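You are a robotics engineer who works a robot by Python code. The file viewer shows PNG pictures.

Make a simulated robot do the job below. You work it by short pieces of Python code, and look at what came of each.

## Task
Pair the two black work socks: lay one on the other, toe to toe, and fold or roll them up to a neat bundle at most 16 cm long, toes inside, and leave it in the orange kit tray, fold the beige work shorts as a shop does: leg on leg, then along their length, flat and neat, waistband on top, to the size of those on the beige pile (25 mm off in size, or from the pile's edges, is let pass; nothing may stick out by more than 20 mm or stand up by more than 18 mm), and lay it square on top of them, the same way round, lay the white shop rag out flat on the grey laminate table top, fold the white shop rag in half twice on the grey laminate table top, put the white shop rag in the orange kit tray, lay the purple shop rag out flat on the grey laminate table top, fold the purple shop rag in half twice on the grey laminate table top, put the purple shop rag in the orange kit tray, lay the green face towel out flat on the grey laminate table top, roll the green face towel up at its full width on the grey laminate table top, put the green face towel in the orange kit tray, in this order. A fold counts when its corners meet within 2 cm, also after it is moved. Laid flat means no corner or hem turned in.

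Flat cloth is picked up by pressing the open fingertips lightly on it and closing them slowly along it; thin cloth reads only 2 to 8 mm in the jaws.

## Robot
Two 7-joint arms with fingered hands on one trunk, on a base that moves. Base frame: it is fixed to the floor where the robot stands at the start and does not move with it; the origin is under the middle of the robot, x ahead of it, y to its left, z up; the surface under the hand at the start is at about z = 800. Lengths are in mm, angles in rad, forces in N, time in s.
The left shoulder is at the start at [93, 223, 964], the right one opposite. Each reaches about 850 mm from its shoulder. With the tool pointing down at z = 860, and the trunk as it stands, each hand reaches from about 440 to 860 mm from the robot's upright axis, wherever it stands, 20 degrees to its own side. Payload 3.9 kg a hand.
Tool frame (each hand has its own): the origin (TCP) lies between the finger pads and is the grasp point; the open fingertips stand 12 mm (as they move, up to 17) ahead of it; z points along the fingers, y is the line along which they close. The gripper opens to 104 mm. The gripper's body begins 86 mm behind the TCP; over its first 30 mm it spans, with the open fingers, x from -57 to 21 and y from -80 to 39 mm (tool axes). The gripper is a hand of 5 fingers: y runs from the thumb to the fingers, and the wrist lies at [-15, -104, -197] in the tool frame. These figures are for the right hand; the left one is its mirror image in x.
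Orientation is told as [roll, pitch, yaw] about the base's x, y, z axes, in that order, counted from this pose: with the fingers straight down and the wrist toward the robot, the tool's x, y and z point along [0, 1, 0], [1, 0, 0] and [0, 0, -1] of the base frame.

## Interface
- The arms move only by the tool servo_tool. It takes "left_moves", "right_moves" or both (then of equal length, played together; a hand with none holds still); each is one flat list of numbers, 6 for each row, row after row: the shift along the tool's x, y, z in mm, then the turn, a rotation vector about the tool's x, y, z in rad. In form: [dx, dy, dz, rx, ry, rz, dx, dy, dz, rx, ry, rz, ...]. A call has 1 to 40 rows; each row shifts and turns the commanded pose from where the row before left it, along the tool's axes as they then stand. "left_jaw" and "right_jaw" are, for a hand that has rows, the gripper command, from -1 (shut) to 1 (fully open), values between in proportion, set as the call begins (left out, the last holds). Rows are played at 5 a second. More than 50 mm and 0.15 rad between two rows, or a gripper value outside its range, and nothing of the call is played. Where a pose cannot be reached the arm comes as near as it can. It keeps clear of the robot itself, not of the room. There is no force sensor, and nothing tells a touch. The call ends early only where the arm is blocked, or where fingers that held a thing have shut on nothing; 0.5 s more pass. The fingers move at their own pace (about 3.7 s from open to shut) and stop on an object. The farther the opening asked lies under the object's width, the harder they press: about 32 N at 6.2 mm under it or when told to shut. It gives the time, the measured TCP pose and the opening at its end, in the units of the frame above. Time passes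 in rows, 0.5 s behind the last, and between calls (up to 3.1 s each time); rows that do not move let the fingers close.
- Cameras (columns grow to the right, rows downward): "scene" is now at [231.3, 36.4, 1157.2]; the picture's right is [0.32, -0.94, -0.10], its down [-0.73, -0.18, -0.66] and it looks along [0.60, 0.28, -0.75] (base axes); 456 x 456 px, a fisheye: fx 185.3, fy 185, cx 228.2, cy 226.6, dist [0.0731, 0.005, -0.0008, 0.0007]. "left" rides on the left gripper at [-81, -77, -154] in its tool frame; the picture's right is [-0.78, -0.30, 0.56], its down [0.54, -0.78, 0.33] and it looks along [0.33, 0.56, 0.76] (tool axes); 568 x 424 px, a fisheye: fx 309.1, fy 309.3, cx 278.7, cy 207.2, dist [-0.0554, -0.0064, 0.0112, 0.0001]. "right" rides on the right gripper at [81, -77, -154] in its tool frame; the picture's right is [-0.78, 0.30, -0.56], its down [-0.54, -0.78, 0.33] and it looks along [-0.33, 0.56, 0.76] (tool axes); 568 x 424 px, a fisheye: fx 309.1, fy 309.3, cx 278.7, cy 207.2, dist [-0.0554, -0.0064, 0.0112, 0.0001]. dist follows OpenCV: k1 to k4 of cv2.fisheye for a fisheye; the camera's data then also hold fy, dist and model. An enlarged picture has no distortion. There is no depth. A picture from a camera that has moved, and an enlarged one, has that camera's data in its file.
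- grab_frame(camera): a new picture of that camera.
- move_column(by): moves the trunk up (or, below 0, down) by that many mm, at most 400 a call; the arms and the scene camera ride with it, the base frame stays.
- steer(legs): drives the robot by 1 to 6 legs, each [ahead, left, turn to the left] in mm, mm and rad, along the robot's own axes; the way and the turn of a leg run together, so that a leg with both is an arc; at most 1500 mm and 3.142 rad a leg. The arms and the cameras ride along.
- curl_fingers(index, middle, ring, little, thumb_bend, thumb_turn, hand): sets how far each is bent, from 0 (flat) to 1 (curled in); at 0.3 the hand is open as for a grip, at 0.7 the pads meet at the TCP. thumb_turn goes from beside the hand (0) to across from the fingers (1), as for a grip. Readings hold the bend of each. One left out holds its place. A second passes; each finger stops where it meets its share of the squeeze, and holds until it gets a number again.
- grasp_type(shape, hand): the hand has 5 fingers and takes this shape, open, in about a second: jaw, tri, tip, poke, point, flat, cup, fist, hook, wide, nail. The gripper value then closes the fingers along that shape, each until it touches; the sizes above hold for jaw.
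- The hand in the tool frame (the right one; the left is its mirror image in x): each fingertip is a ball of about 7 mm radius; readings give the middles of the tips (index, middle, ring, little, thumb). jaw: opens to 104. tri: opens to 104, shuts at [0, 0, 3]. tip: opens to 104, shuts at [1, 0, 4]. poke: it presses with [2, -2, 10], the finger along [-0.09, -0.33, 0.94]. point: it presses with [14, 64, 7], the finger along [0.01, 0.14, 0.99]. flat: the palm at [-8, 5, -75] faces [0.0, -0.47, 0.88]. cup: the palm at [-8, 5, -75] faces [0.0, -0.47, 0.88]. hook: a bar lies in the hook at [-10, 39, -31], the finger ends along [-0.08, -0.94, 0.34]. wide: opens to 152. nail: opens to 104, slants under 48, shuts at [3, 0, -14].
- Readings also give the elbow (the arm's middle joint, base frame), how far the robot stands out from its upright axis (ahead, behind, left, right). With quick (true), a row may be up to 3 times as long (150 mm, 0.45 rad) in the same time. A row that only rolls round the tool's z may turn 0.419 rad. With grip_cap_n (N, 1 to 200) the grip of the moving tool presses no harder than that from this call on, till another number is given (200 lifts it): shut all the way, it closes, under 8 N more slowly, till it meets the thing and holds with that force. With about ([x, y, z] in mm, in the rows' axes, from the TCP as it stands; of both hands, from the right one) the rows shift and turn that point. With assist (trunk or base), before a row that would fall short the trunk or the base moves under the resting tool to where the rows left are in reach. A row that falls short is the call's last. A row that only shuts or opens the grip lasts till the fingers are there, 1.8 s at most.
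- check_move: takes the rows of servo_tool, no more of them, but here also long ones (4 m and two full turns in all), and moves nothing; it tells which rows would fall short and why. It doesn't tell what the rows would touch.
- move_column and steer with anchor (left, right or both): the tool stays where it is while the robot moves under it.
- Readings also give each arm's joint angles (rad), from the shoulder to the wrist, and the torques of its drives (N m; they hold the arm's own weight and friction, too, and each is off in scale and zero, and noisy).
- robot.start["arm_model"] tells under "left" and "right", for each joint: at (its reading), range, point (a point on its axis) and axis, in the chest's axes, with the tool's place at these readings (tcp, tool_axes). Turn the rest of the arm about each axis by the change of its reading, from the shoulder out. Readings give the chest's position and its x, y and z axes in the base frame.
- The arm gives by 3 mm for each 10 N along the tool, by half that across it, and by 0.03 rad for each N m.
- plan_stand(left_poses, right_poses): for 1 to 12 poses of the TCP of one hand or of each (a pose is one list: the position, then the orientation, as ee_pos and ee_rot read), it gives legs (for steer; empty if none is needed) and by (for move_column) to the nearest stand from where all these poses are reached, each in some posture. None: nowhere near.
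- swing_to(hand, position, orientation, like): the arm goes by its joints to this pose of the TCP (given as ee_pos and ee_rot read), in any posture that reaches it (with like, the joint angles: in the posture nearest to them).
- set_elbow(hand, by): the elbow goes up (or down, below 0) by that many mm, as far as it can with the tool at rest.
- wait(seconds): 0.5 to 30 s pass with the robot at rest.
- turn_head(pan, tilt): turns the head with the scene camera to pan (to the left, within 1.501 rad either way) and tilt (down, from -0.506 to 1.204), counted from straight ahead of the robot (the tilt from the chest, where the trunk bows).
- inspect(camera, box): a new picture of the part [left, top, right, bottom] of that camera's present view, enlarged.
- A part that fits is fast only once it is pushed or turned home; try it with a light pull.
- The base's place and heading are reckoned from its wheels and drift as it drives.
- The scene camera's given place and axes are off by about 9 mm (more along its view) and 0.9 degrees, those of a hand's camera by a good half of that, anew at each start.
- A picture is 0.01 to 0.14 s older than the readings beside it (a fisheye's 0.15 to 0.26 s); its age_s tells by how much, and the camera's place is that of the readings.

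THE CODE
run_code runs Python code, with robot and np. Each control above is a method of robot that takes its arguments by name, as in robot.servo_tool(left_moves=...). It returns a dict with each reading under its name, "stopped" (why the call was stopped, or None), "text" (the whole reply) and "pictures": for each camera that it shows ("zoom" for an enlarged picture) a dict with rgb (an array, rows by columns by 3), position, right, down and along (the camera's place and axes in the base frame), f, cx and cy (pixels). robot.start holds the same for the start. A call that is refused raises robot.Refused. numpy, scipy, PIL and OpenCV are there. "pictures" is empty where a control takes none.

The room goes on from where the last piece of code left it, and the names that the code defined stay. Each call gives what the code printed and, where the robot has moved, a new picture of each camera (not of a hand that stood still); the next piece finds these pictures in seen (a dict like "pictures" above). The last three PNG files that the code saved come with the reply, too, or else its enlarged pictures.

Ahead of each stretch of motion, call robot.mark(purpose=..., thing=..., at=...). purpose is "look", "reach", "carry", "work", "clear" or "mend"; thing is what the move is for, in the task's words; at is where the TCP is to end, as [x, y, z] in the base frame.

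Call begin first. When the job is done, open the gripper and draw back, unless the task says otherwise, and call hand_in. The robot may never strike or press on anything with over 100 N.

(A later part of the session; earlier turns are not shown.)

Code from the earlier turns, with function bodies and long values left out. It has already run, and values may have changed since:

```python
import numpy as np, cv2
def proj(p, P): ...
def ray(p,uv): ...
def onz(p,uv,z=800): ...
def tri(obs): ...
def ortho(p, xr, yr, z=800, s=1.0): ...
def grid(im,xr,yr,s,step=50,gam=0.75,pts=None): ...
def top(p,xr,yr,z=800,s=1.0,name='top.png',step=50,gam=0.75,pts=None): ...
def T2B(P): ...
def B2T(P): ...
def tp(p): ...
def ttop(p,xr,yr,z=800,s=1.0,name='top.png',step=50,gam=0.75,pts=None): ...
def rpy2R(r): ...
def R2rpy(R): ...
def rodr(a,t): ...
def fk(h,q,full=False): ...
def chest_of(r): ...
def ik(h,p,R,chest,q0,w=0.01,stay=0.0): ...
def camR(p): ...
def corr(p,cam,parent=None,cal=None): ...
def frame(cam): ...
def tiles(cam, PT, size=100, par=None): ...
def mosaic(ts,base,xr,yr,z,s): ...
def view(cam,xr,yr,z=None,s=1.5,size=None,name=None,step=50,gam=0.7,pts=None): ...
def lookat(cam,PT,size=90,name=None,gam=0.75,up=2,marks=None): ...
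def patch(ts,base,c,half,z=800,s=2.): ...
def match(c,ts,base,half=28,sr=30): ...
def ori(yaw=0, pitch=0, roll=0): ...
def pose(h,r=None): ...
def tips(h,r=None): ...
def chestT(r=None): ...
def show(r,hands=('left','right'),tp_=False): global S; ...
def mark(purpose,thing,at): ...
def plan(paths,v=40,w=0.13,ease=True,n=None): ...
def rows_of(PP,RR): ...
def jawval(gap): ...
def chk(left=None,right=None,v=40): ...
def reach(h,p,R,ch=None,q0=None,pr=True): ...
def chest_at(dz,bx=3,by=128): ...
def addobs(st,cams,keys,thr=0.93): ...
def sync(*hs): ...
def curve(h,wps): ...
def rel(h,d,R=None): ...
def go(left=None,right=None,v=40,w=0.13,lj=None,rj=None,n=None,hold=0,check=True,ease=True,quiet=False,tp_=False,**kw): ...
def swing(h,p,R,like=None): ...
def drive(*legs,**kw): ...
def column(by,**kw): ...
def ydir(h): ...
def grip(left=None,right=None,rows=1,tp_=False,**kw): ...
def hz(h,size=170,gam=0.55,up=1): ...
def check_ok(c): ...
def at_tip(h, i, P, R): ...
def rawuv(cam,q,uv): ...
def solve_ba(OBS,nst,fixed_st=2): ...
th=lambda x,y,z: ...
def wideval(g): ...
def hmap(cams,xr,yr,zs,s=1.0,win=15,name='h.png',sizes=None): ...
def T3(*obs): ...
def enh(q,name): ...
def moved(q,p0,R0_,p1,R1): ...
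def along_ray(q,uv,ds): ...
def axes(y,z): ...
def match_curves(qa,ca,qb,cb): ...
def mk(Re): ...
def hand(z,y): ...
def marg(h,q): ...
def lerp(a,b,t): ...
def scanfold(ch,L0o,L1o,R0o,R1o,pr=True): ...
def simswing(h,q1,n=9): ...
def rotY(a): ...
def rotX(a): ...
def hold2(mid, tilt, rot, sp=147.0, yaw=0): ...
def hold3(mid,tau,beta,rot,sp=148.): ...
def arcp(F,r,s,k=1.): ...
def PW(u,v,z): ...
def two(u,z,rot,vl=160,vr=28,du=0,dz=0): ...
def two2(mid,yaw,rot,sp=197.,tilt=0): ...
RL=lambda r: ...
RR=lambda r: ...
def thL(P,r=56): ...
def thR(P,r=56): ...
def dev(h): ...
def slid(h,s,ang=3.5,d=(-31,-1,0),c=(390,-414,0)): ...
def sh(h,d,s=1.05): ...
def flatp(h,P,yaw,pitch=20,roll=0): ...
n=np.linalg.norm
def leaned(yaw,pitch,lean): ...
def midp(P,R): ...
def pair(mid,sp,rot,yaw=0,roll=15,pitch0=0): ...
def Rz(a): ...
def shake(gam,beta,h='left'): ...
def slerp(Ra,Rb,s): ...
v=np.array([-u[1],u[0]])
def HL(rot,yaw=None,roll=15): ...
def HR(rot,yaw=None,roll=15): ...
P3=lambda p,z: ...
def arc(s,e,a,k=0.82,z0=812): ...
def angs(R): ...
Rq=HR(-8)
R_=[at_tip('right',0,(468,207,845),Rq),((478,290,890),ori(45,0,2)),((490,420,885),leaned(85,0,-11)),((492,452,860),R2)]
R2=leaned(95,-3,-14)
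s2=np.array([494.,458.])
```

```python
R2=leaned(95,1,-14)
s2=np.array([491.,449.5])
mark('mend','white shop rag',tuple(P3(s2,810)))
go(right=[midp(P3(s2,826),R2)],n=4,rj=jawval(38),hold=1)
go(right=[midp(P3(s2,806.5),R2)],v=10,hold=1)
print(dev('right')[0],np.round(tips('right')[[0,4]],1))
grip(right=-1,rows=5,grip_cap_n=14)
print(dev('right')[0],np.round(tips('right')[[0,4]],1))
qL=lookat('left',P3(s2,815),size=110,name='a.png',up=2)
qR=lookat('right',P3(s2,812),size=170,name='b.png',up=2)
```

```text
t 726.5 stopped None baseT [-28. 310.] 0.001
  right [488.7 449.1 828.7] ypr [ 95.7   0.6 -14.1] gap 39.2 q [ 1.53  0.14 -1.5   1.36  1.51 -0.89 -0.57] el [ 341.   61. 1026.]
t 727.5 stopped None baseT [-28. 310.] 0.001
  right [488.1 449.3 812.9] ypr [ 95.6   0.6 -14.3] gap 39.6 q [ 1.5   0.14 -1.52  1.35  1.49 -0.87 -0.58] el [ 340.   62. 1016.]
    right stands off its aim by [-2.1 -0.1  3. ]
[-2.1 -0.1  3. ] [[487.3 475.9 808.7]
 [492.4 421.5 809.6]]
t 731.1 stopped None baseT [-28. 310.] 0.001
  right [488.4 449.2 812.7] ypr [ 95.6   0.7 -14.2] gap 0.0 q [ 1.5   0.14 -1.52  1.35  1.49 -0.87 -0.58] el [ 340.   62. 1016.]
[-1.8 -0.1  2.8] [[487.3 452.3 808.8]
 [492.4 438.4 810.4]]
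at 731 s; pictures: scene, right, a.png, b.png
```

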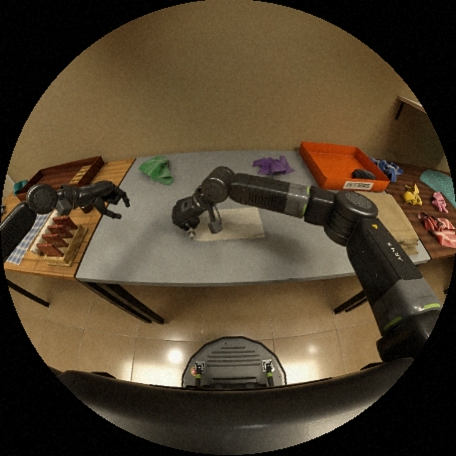

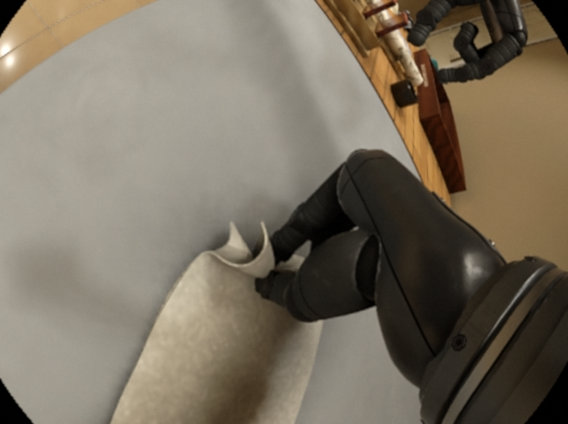

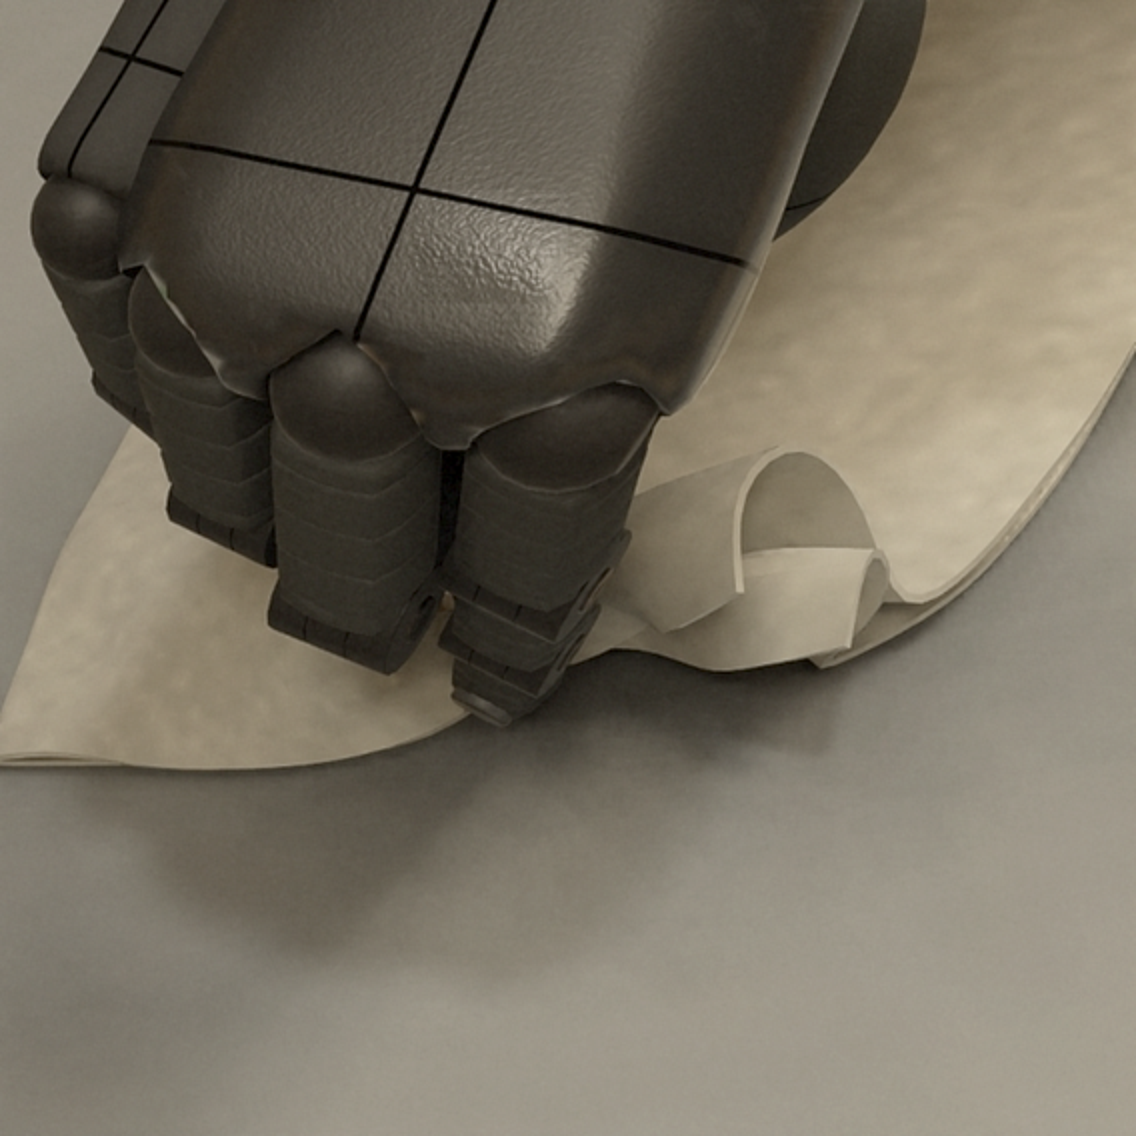

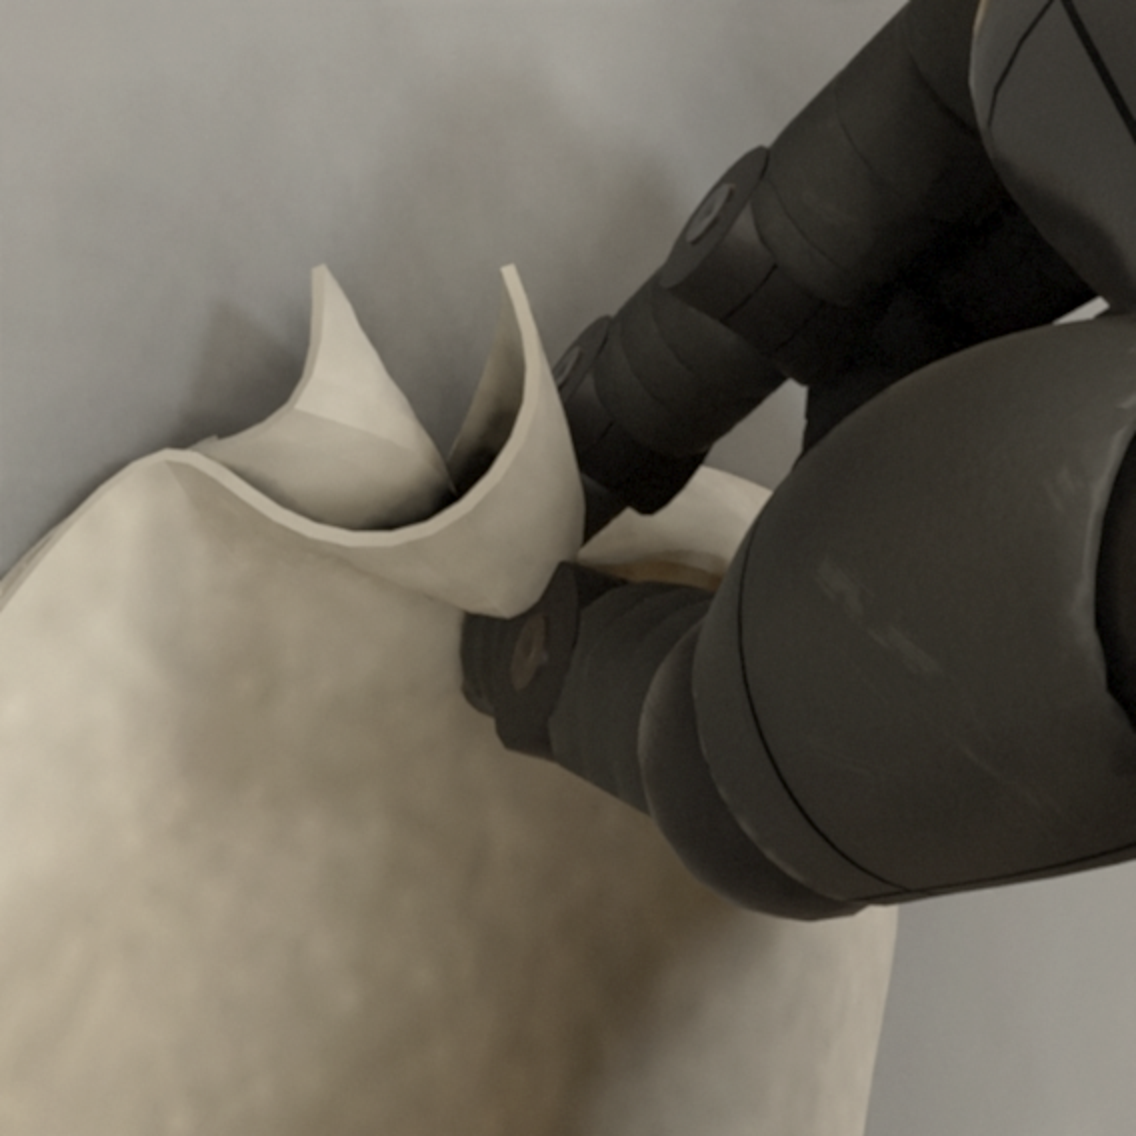

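```python
mark('work','white shop rag',tuple(P3(s2-40*v,885)))
go(right=[midp(P3(s2-6*v,840),leaned(95,3,-14)),midp(P3(s2-36*v,885),leaned(95,10,-14))],v=16,hold=3)
qL=lookat('left',P3(s2-30*v,865),size=170,name='a.png',up=2)
qR=lookat('right',P3(s2-30*v,870),size=260,name='b.png',up=2)
qS=lookat('scene',(510,345,835),size=90,name='c.png',up=2)
```

```text
t 733.2 stopped None baseT [-28. 310.] 0.001
  right [491.9 412.6 887.6] ypr [ 97.7   9.3 -14.2] gap 0.0 q [ 1.52  0.3  -1.37  1.48  1.67 -0.9  -0.71] el [ 333.    8. 1028.]
at 733 s; pictures: scene, right, a.png, b.png, c.png
```

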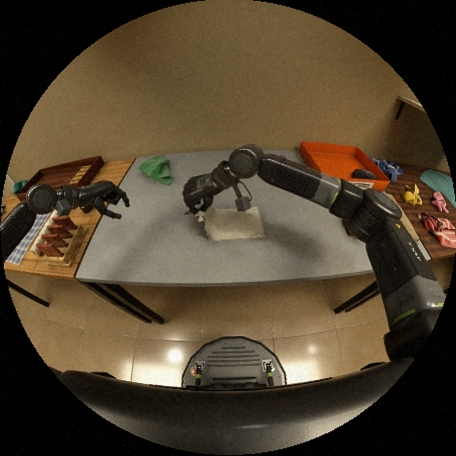

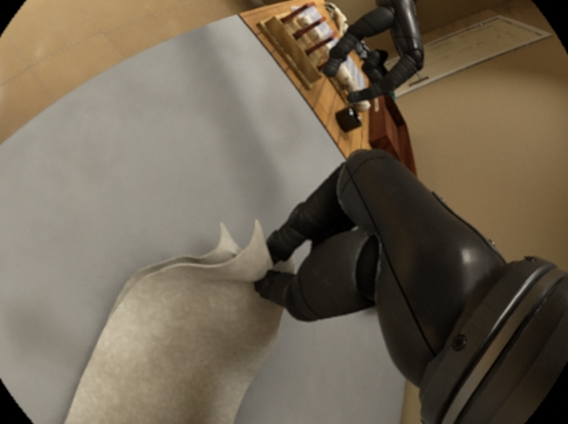

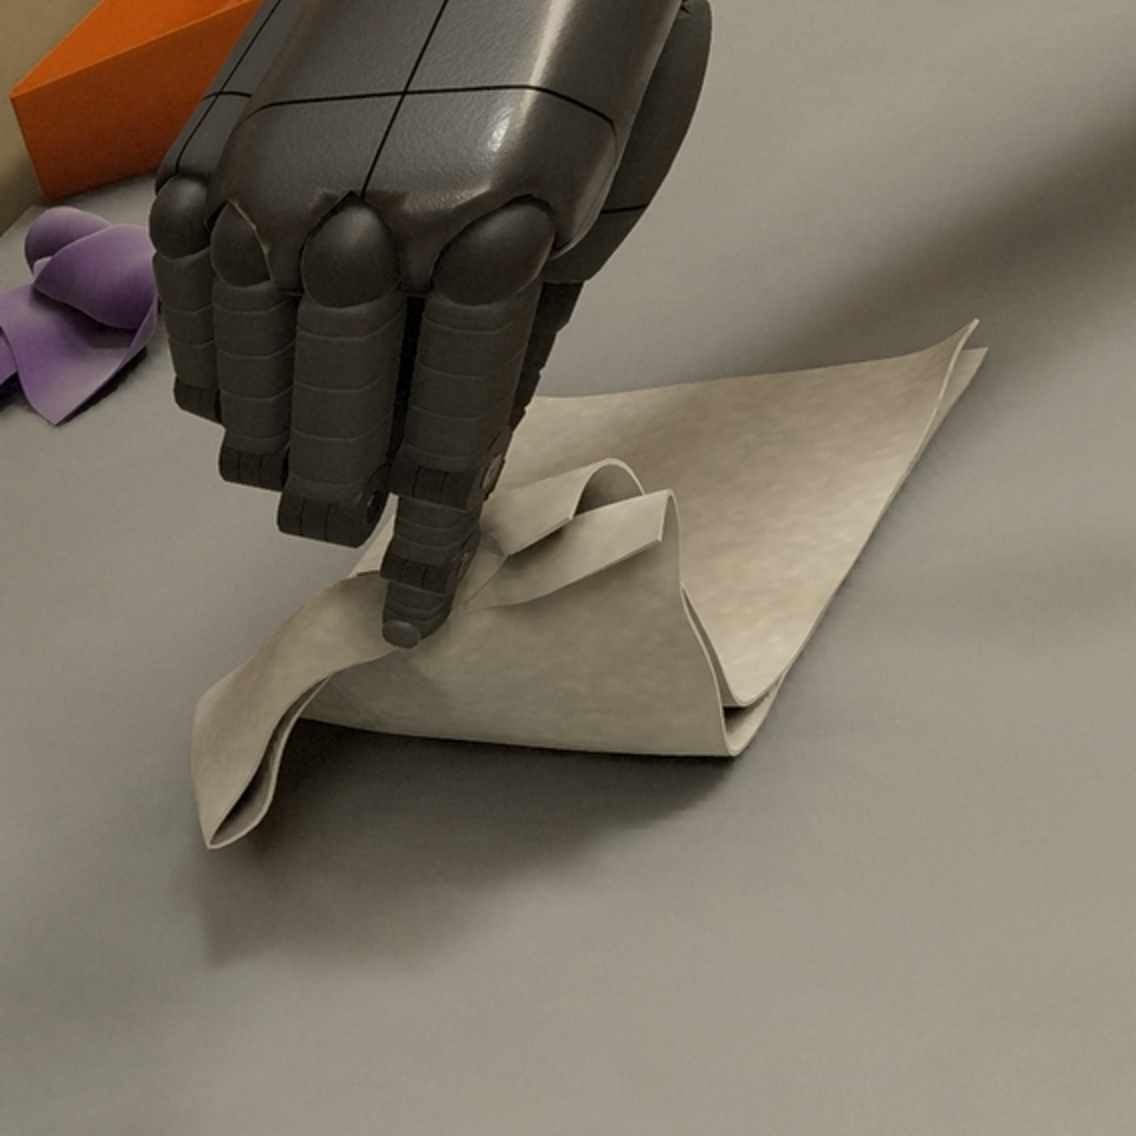

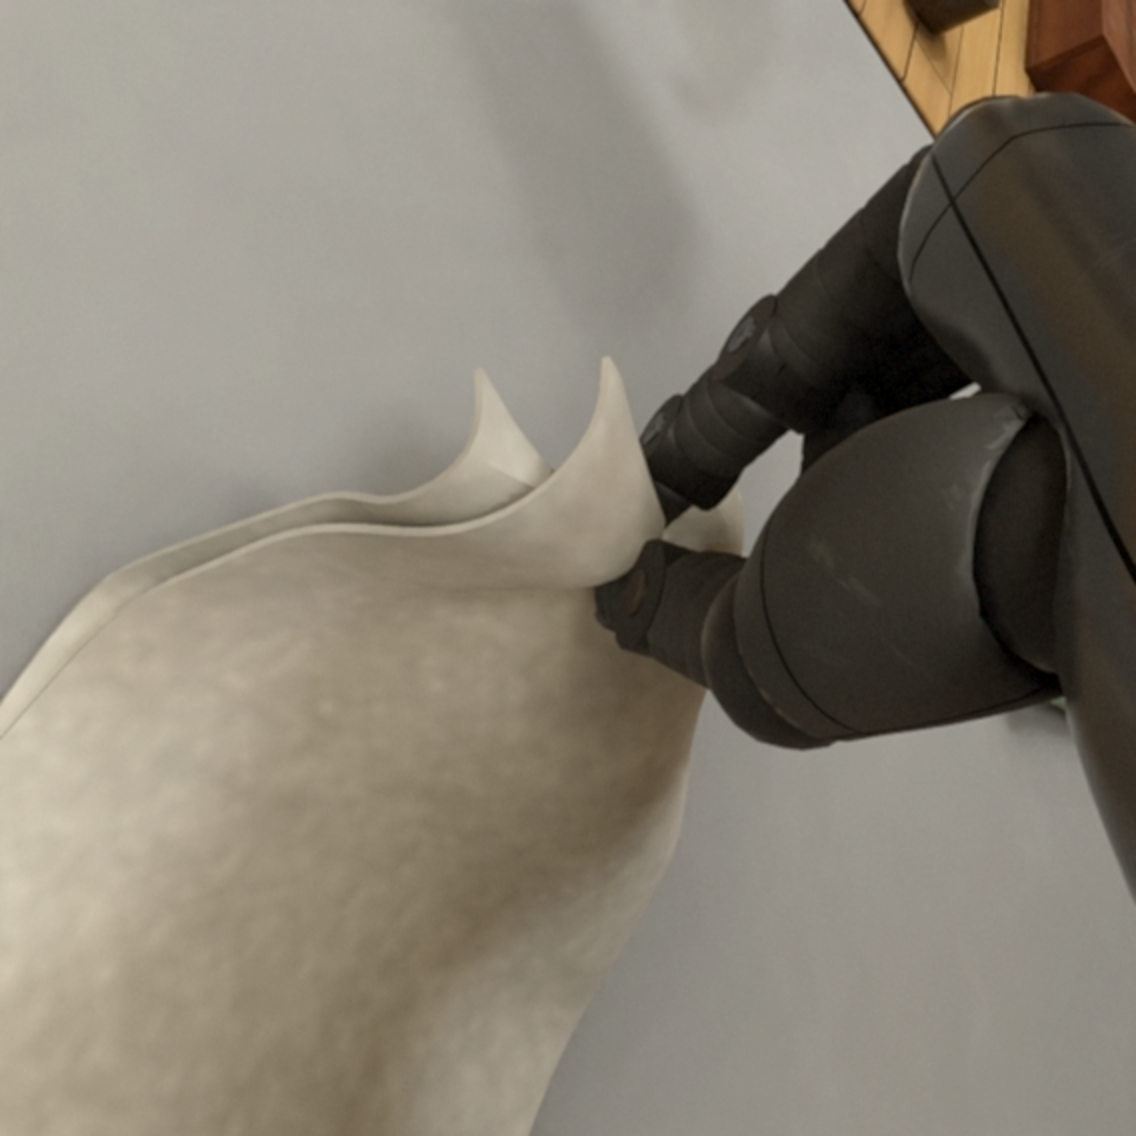

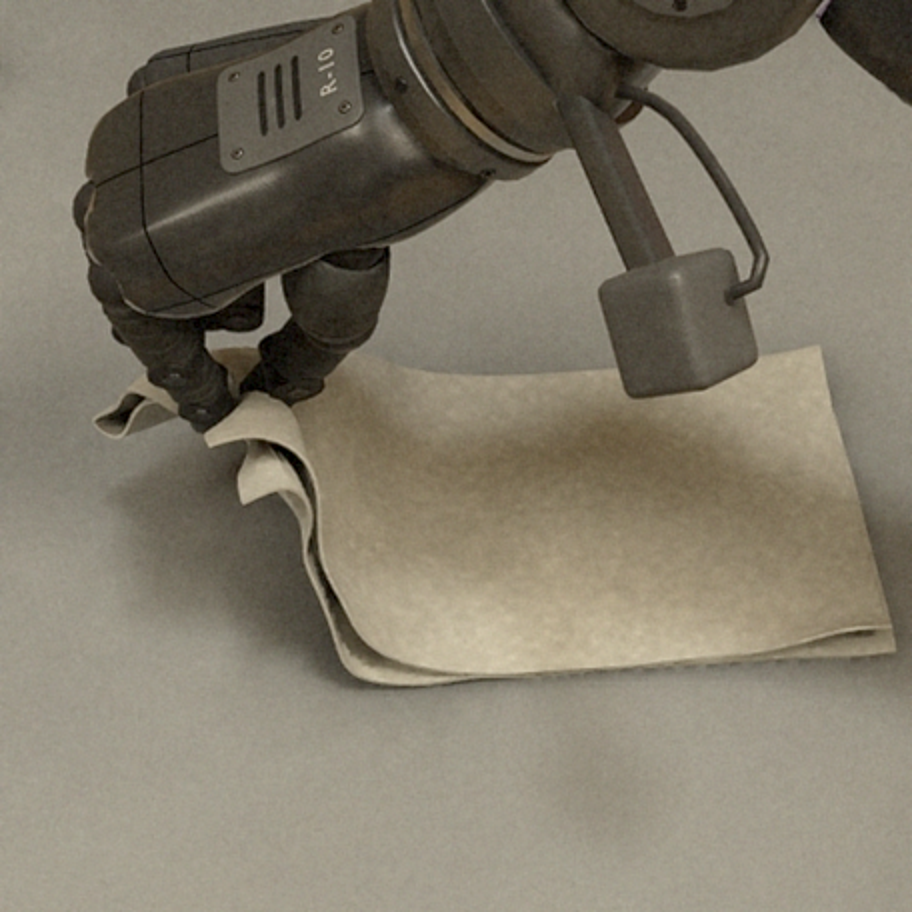

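```python
cB=onz(qS,(895,653),802)[:2]; cK=onz(qS,(820,346),806)[:2]; cN=onz(qS,(470,673),803)[:2]; print(cB,cK,cN)
u2=(cK-cB)/n(cK-cB); v2=np.array([-u2[1],u2[0]]); y2=np.degrees(np.arctan2(v2[1],v2[0])); print(y2)
e2_=cB+52*u2+24*v2
s2b=s2-4*v
mark('work','white shop rag',tuple(P3(e2_,822)))
R_=[midp(arc(s2b,e2_,a,k=0.85,z0=814),leaned(y2,r,-12)) for a,r in ((70,16),(95,22),(120,28),(145,33),(160,35))]
print(chk(right=R_)['text'][:100])
go(right=R_,v=24,hold=3)
qL=lookat('left',P3(e2_,825),size=130,name='a.png',up=2)
qR=lookat('right',P3(e2_+25*v2,825),size=300,name='b.png',up=2)
qS=lookat('scene',(520,270,820),size=70,name='c.png',up=2)
```

```text
[454.93 206.52] [593.22 215.44] [449.23 343.69]
93.68975843670984
every row is in reach
right fingertips at the last pose, as now bent (base frame): [[388.0, 399.0, 8
t 735.9 stopped None baseT [-28. 310.] 0.001
  right [504.  237.3 847.8] ypr [102.5  33.8 -15. ] gap 0.0 q [ 1.09  0.68 -0.97  1.4   2.24 -1.08 -1.52] el [ 243. -105.  936.]
at 736 s; pictures: scene, right, a.png, b.png, c.png
```

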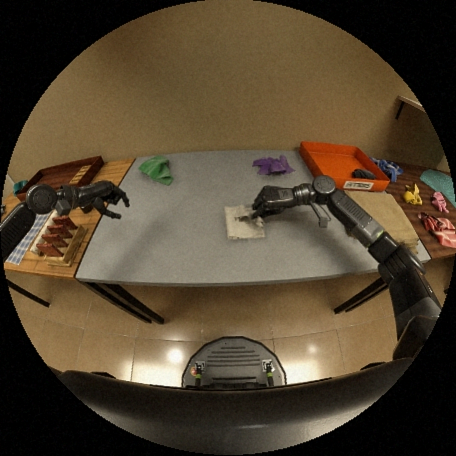

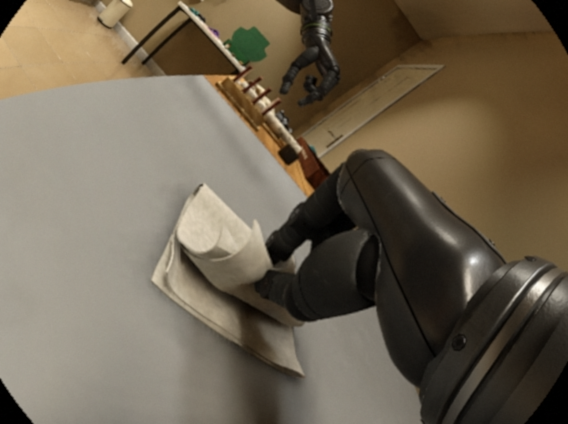

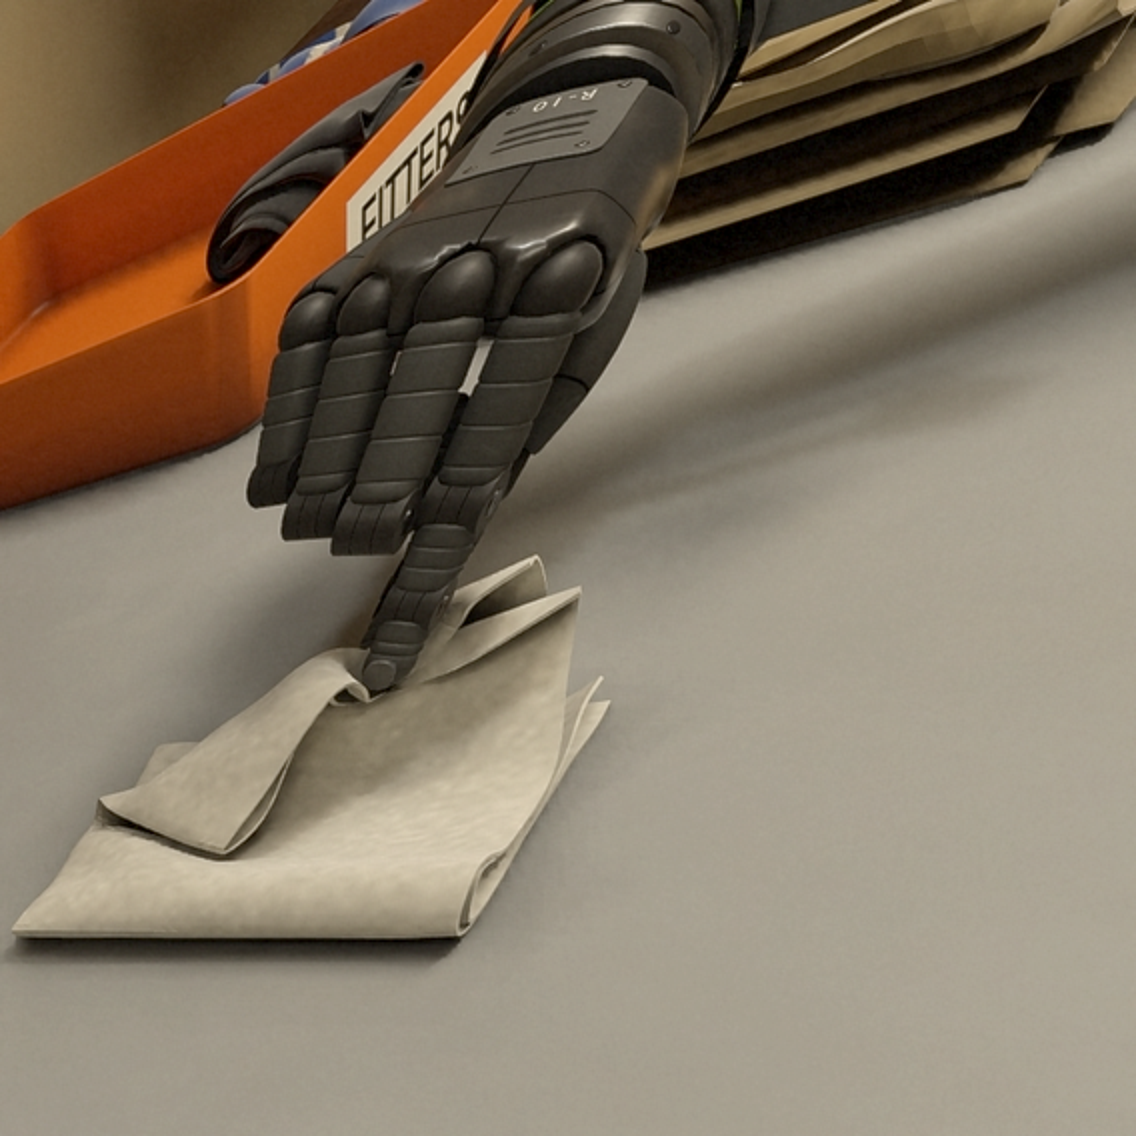

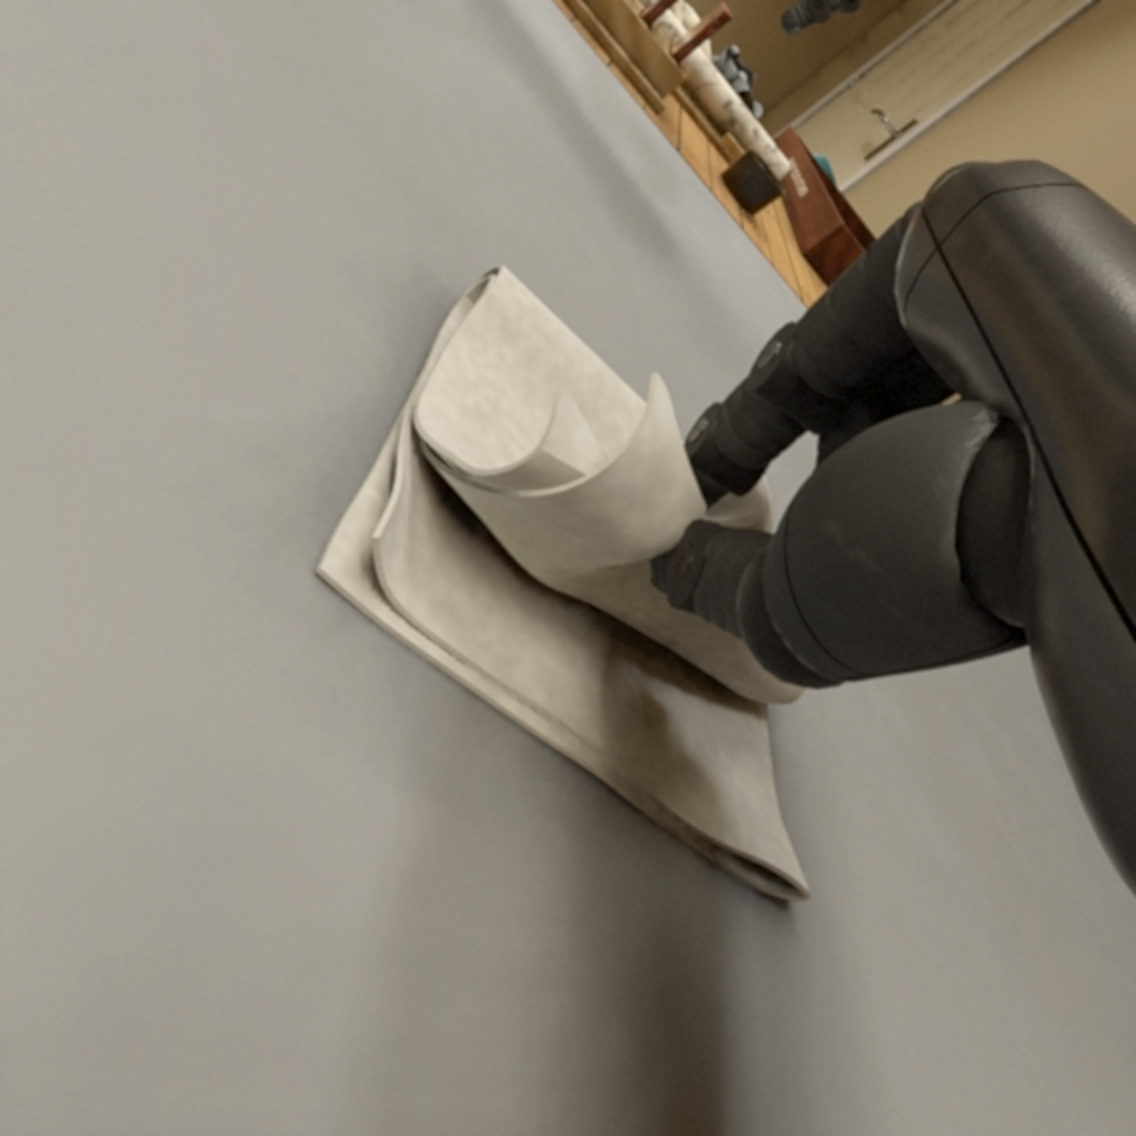

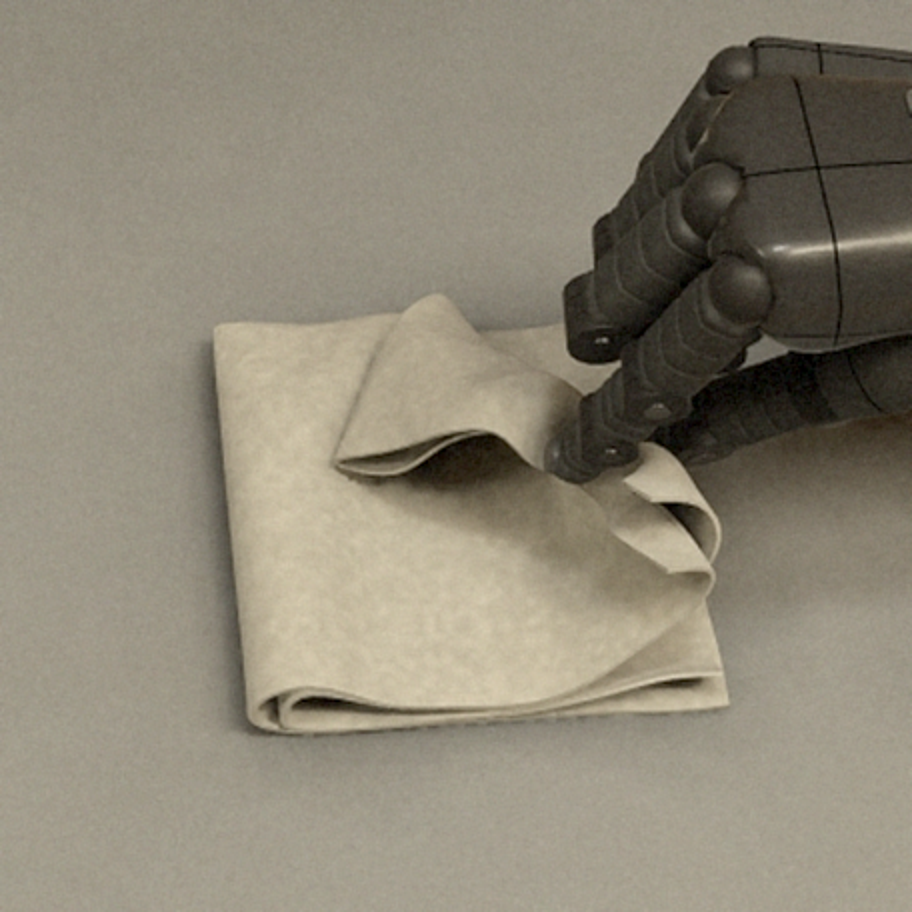

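```python
print('crease near',T3((qS,(252,722)),(qL,(463,936))),'far',T3((qS,(216,327)),(qL,(14,933))))
print('B',T3((qS,(728,706)),(qL,(610,702)),(qR,(316,571))),'C',T3((qS,(722,672)),(qL,(602,678)),(qR,(376,536))))
print('K',onz(qR,(808,893),806))
print('ear',T3((qS,(337,463)),(qL,(226,852))),'ear root',T3((qS,(435,295)),(qL,(100,802))))
print('c1',T3((qS,(652,502)),(qR,(655,375))),'c2',T3((qS,(668,573)),(qR,(562,393))))
```

```text
[447.2 325.3 808.5] [1.1 1.1]
[584.  334.  810.2] [0.7 0.7]
crease near [447.16 325.31 808.46] far [584.04 334.   810.21]
[455.  205.5 801.4] [1.1 1.1 0.8]
[457.4 208.5 812.1] [1.  1.2 0.7]
B [455.04 205.54 801.41] C [457.39 208.47 812.06]
K [593.94 217.05 806.  ]
[521.8 302.  820.9] [0.5 0.5]
[581.6 273.  823.3] [0.8 0.8]
ear [521.77 302.02 820.91] ear root [581.55 272.96 823.26]
[472.2 230.1 861.3] [0.6 0.6]
[462.5 226.  847. ] [0.7 0.7]
c1 [472.18 230.13 861.29] c2 [462.51 225.95 847.01]
at 736 s; pictures: none, as the robot has not moved
```

```python
def pt(d,z,off=52): return P3(cB+off*u2+d*v2,z)
mark('mend','white shop rag',tuple(pt(42,824)))
R_=[midp(pt(d,z),leaned(y2,r,-12)) for d,z,r in ((62,870,30),(105,890,22),(138,886,16),(108,886,22),(72,866,28),(48,838,32),(43,824,32))]
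go(right=R_,v=22,hold=3)
qL=lookat('left',pt(50,820),size=130,name='a.png',up=2)
qS=lookat('scene',(520,270,820),size=70,name='c.png',up=2)
```

```text
t 739.2 stopped None baseT [-28. 310.] 0.001
  right [502.5 250.  827.4] ypr [101.2  30.8 -14.2] gap 0.0 q [ 1.09  0.66 -1.01  1.4   2.18 -1.03 -1.49] el [ 246. -100.  934.]
at 739 s; pictures: scene, right, a.png, c.png
```

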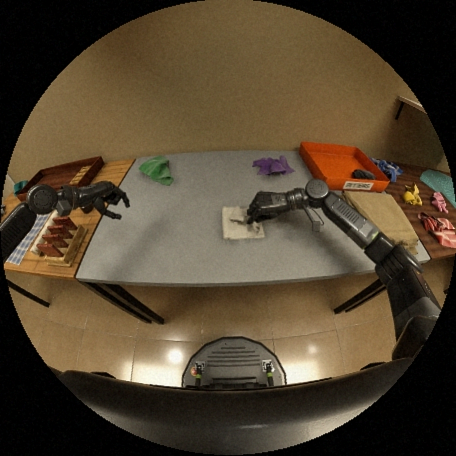

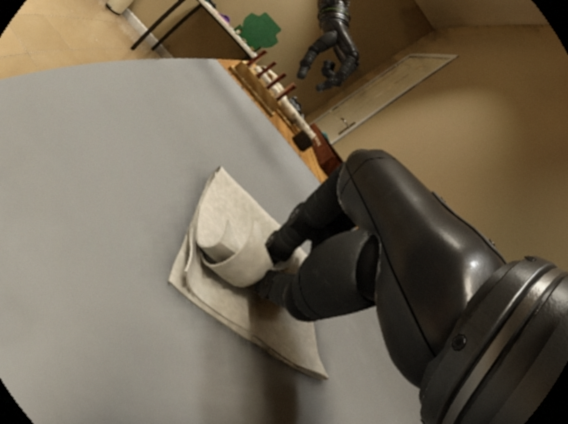

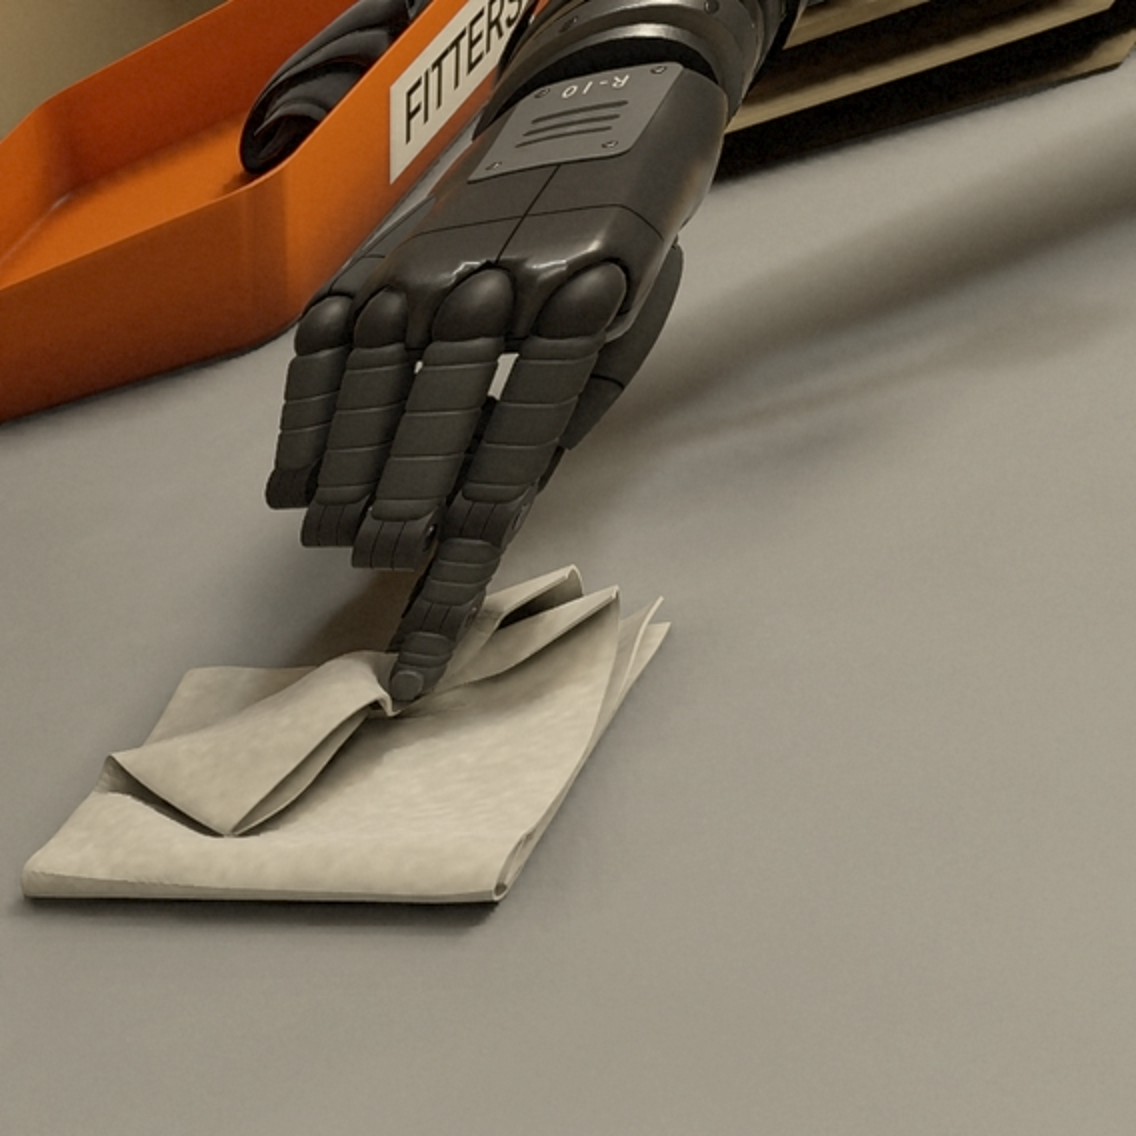

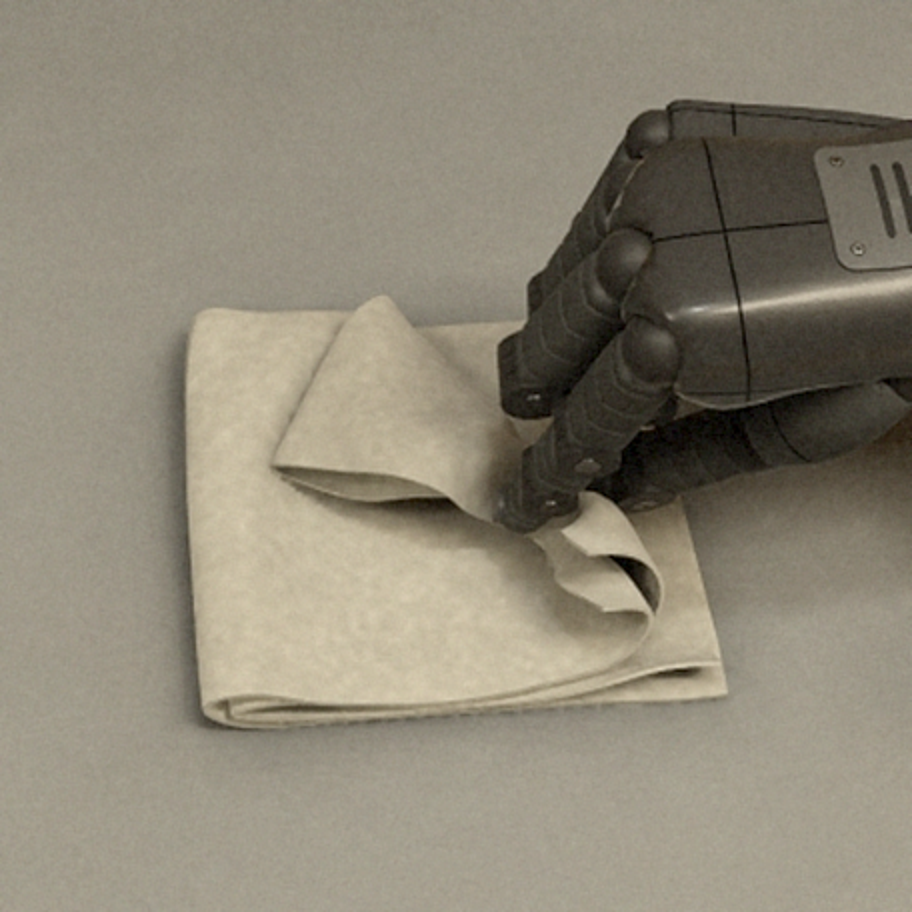

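```python
mark('clear','white shop rag',tuple(pt(10,875)))
go(right=[midp(pt(38,838),leaned(y2,32,-12))],n=6,rj=jawval(50),hold=1)
go(right=[midp(pt(12,846),leaned(y2,30,-12)),midp(pt(0,880),leaned(y2,18,-12))],v=16,hold=4)
qL=lookat('left',pt(50,820),size=130,name='a.png',up=2)
qR=lookat('right',pt(50,815),size=300,name='b.png',up=2)
qS=lookat('scene',(520,270,820),size=70,name='c.png',up=2)
```

```text
t 740.8 stopped None baseT [-28. 310.] 0.001
  right [502.8 245.5 840.9] ypr [101.2  30.8 -14.2] gap 50.0 q [ 1.1   0.67 -1.    1.42  2.18 -1.04 -1.47] el [ 246. -103.  940.]
t 742.7 stopped None baseT [-28. 310.] 0.001
  right [505.3 207.7 883.7] ypr [ 97.7  17.3 -12.9] gap 50.0 q [ 1.31  0.76 -1.1   1.54  2.02 -1.09 -1.19] el [ 252. -127.  993.]
at 743 s; pictures: scene, right, a.png, b.png, c.png
```

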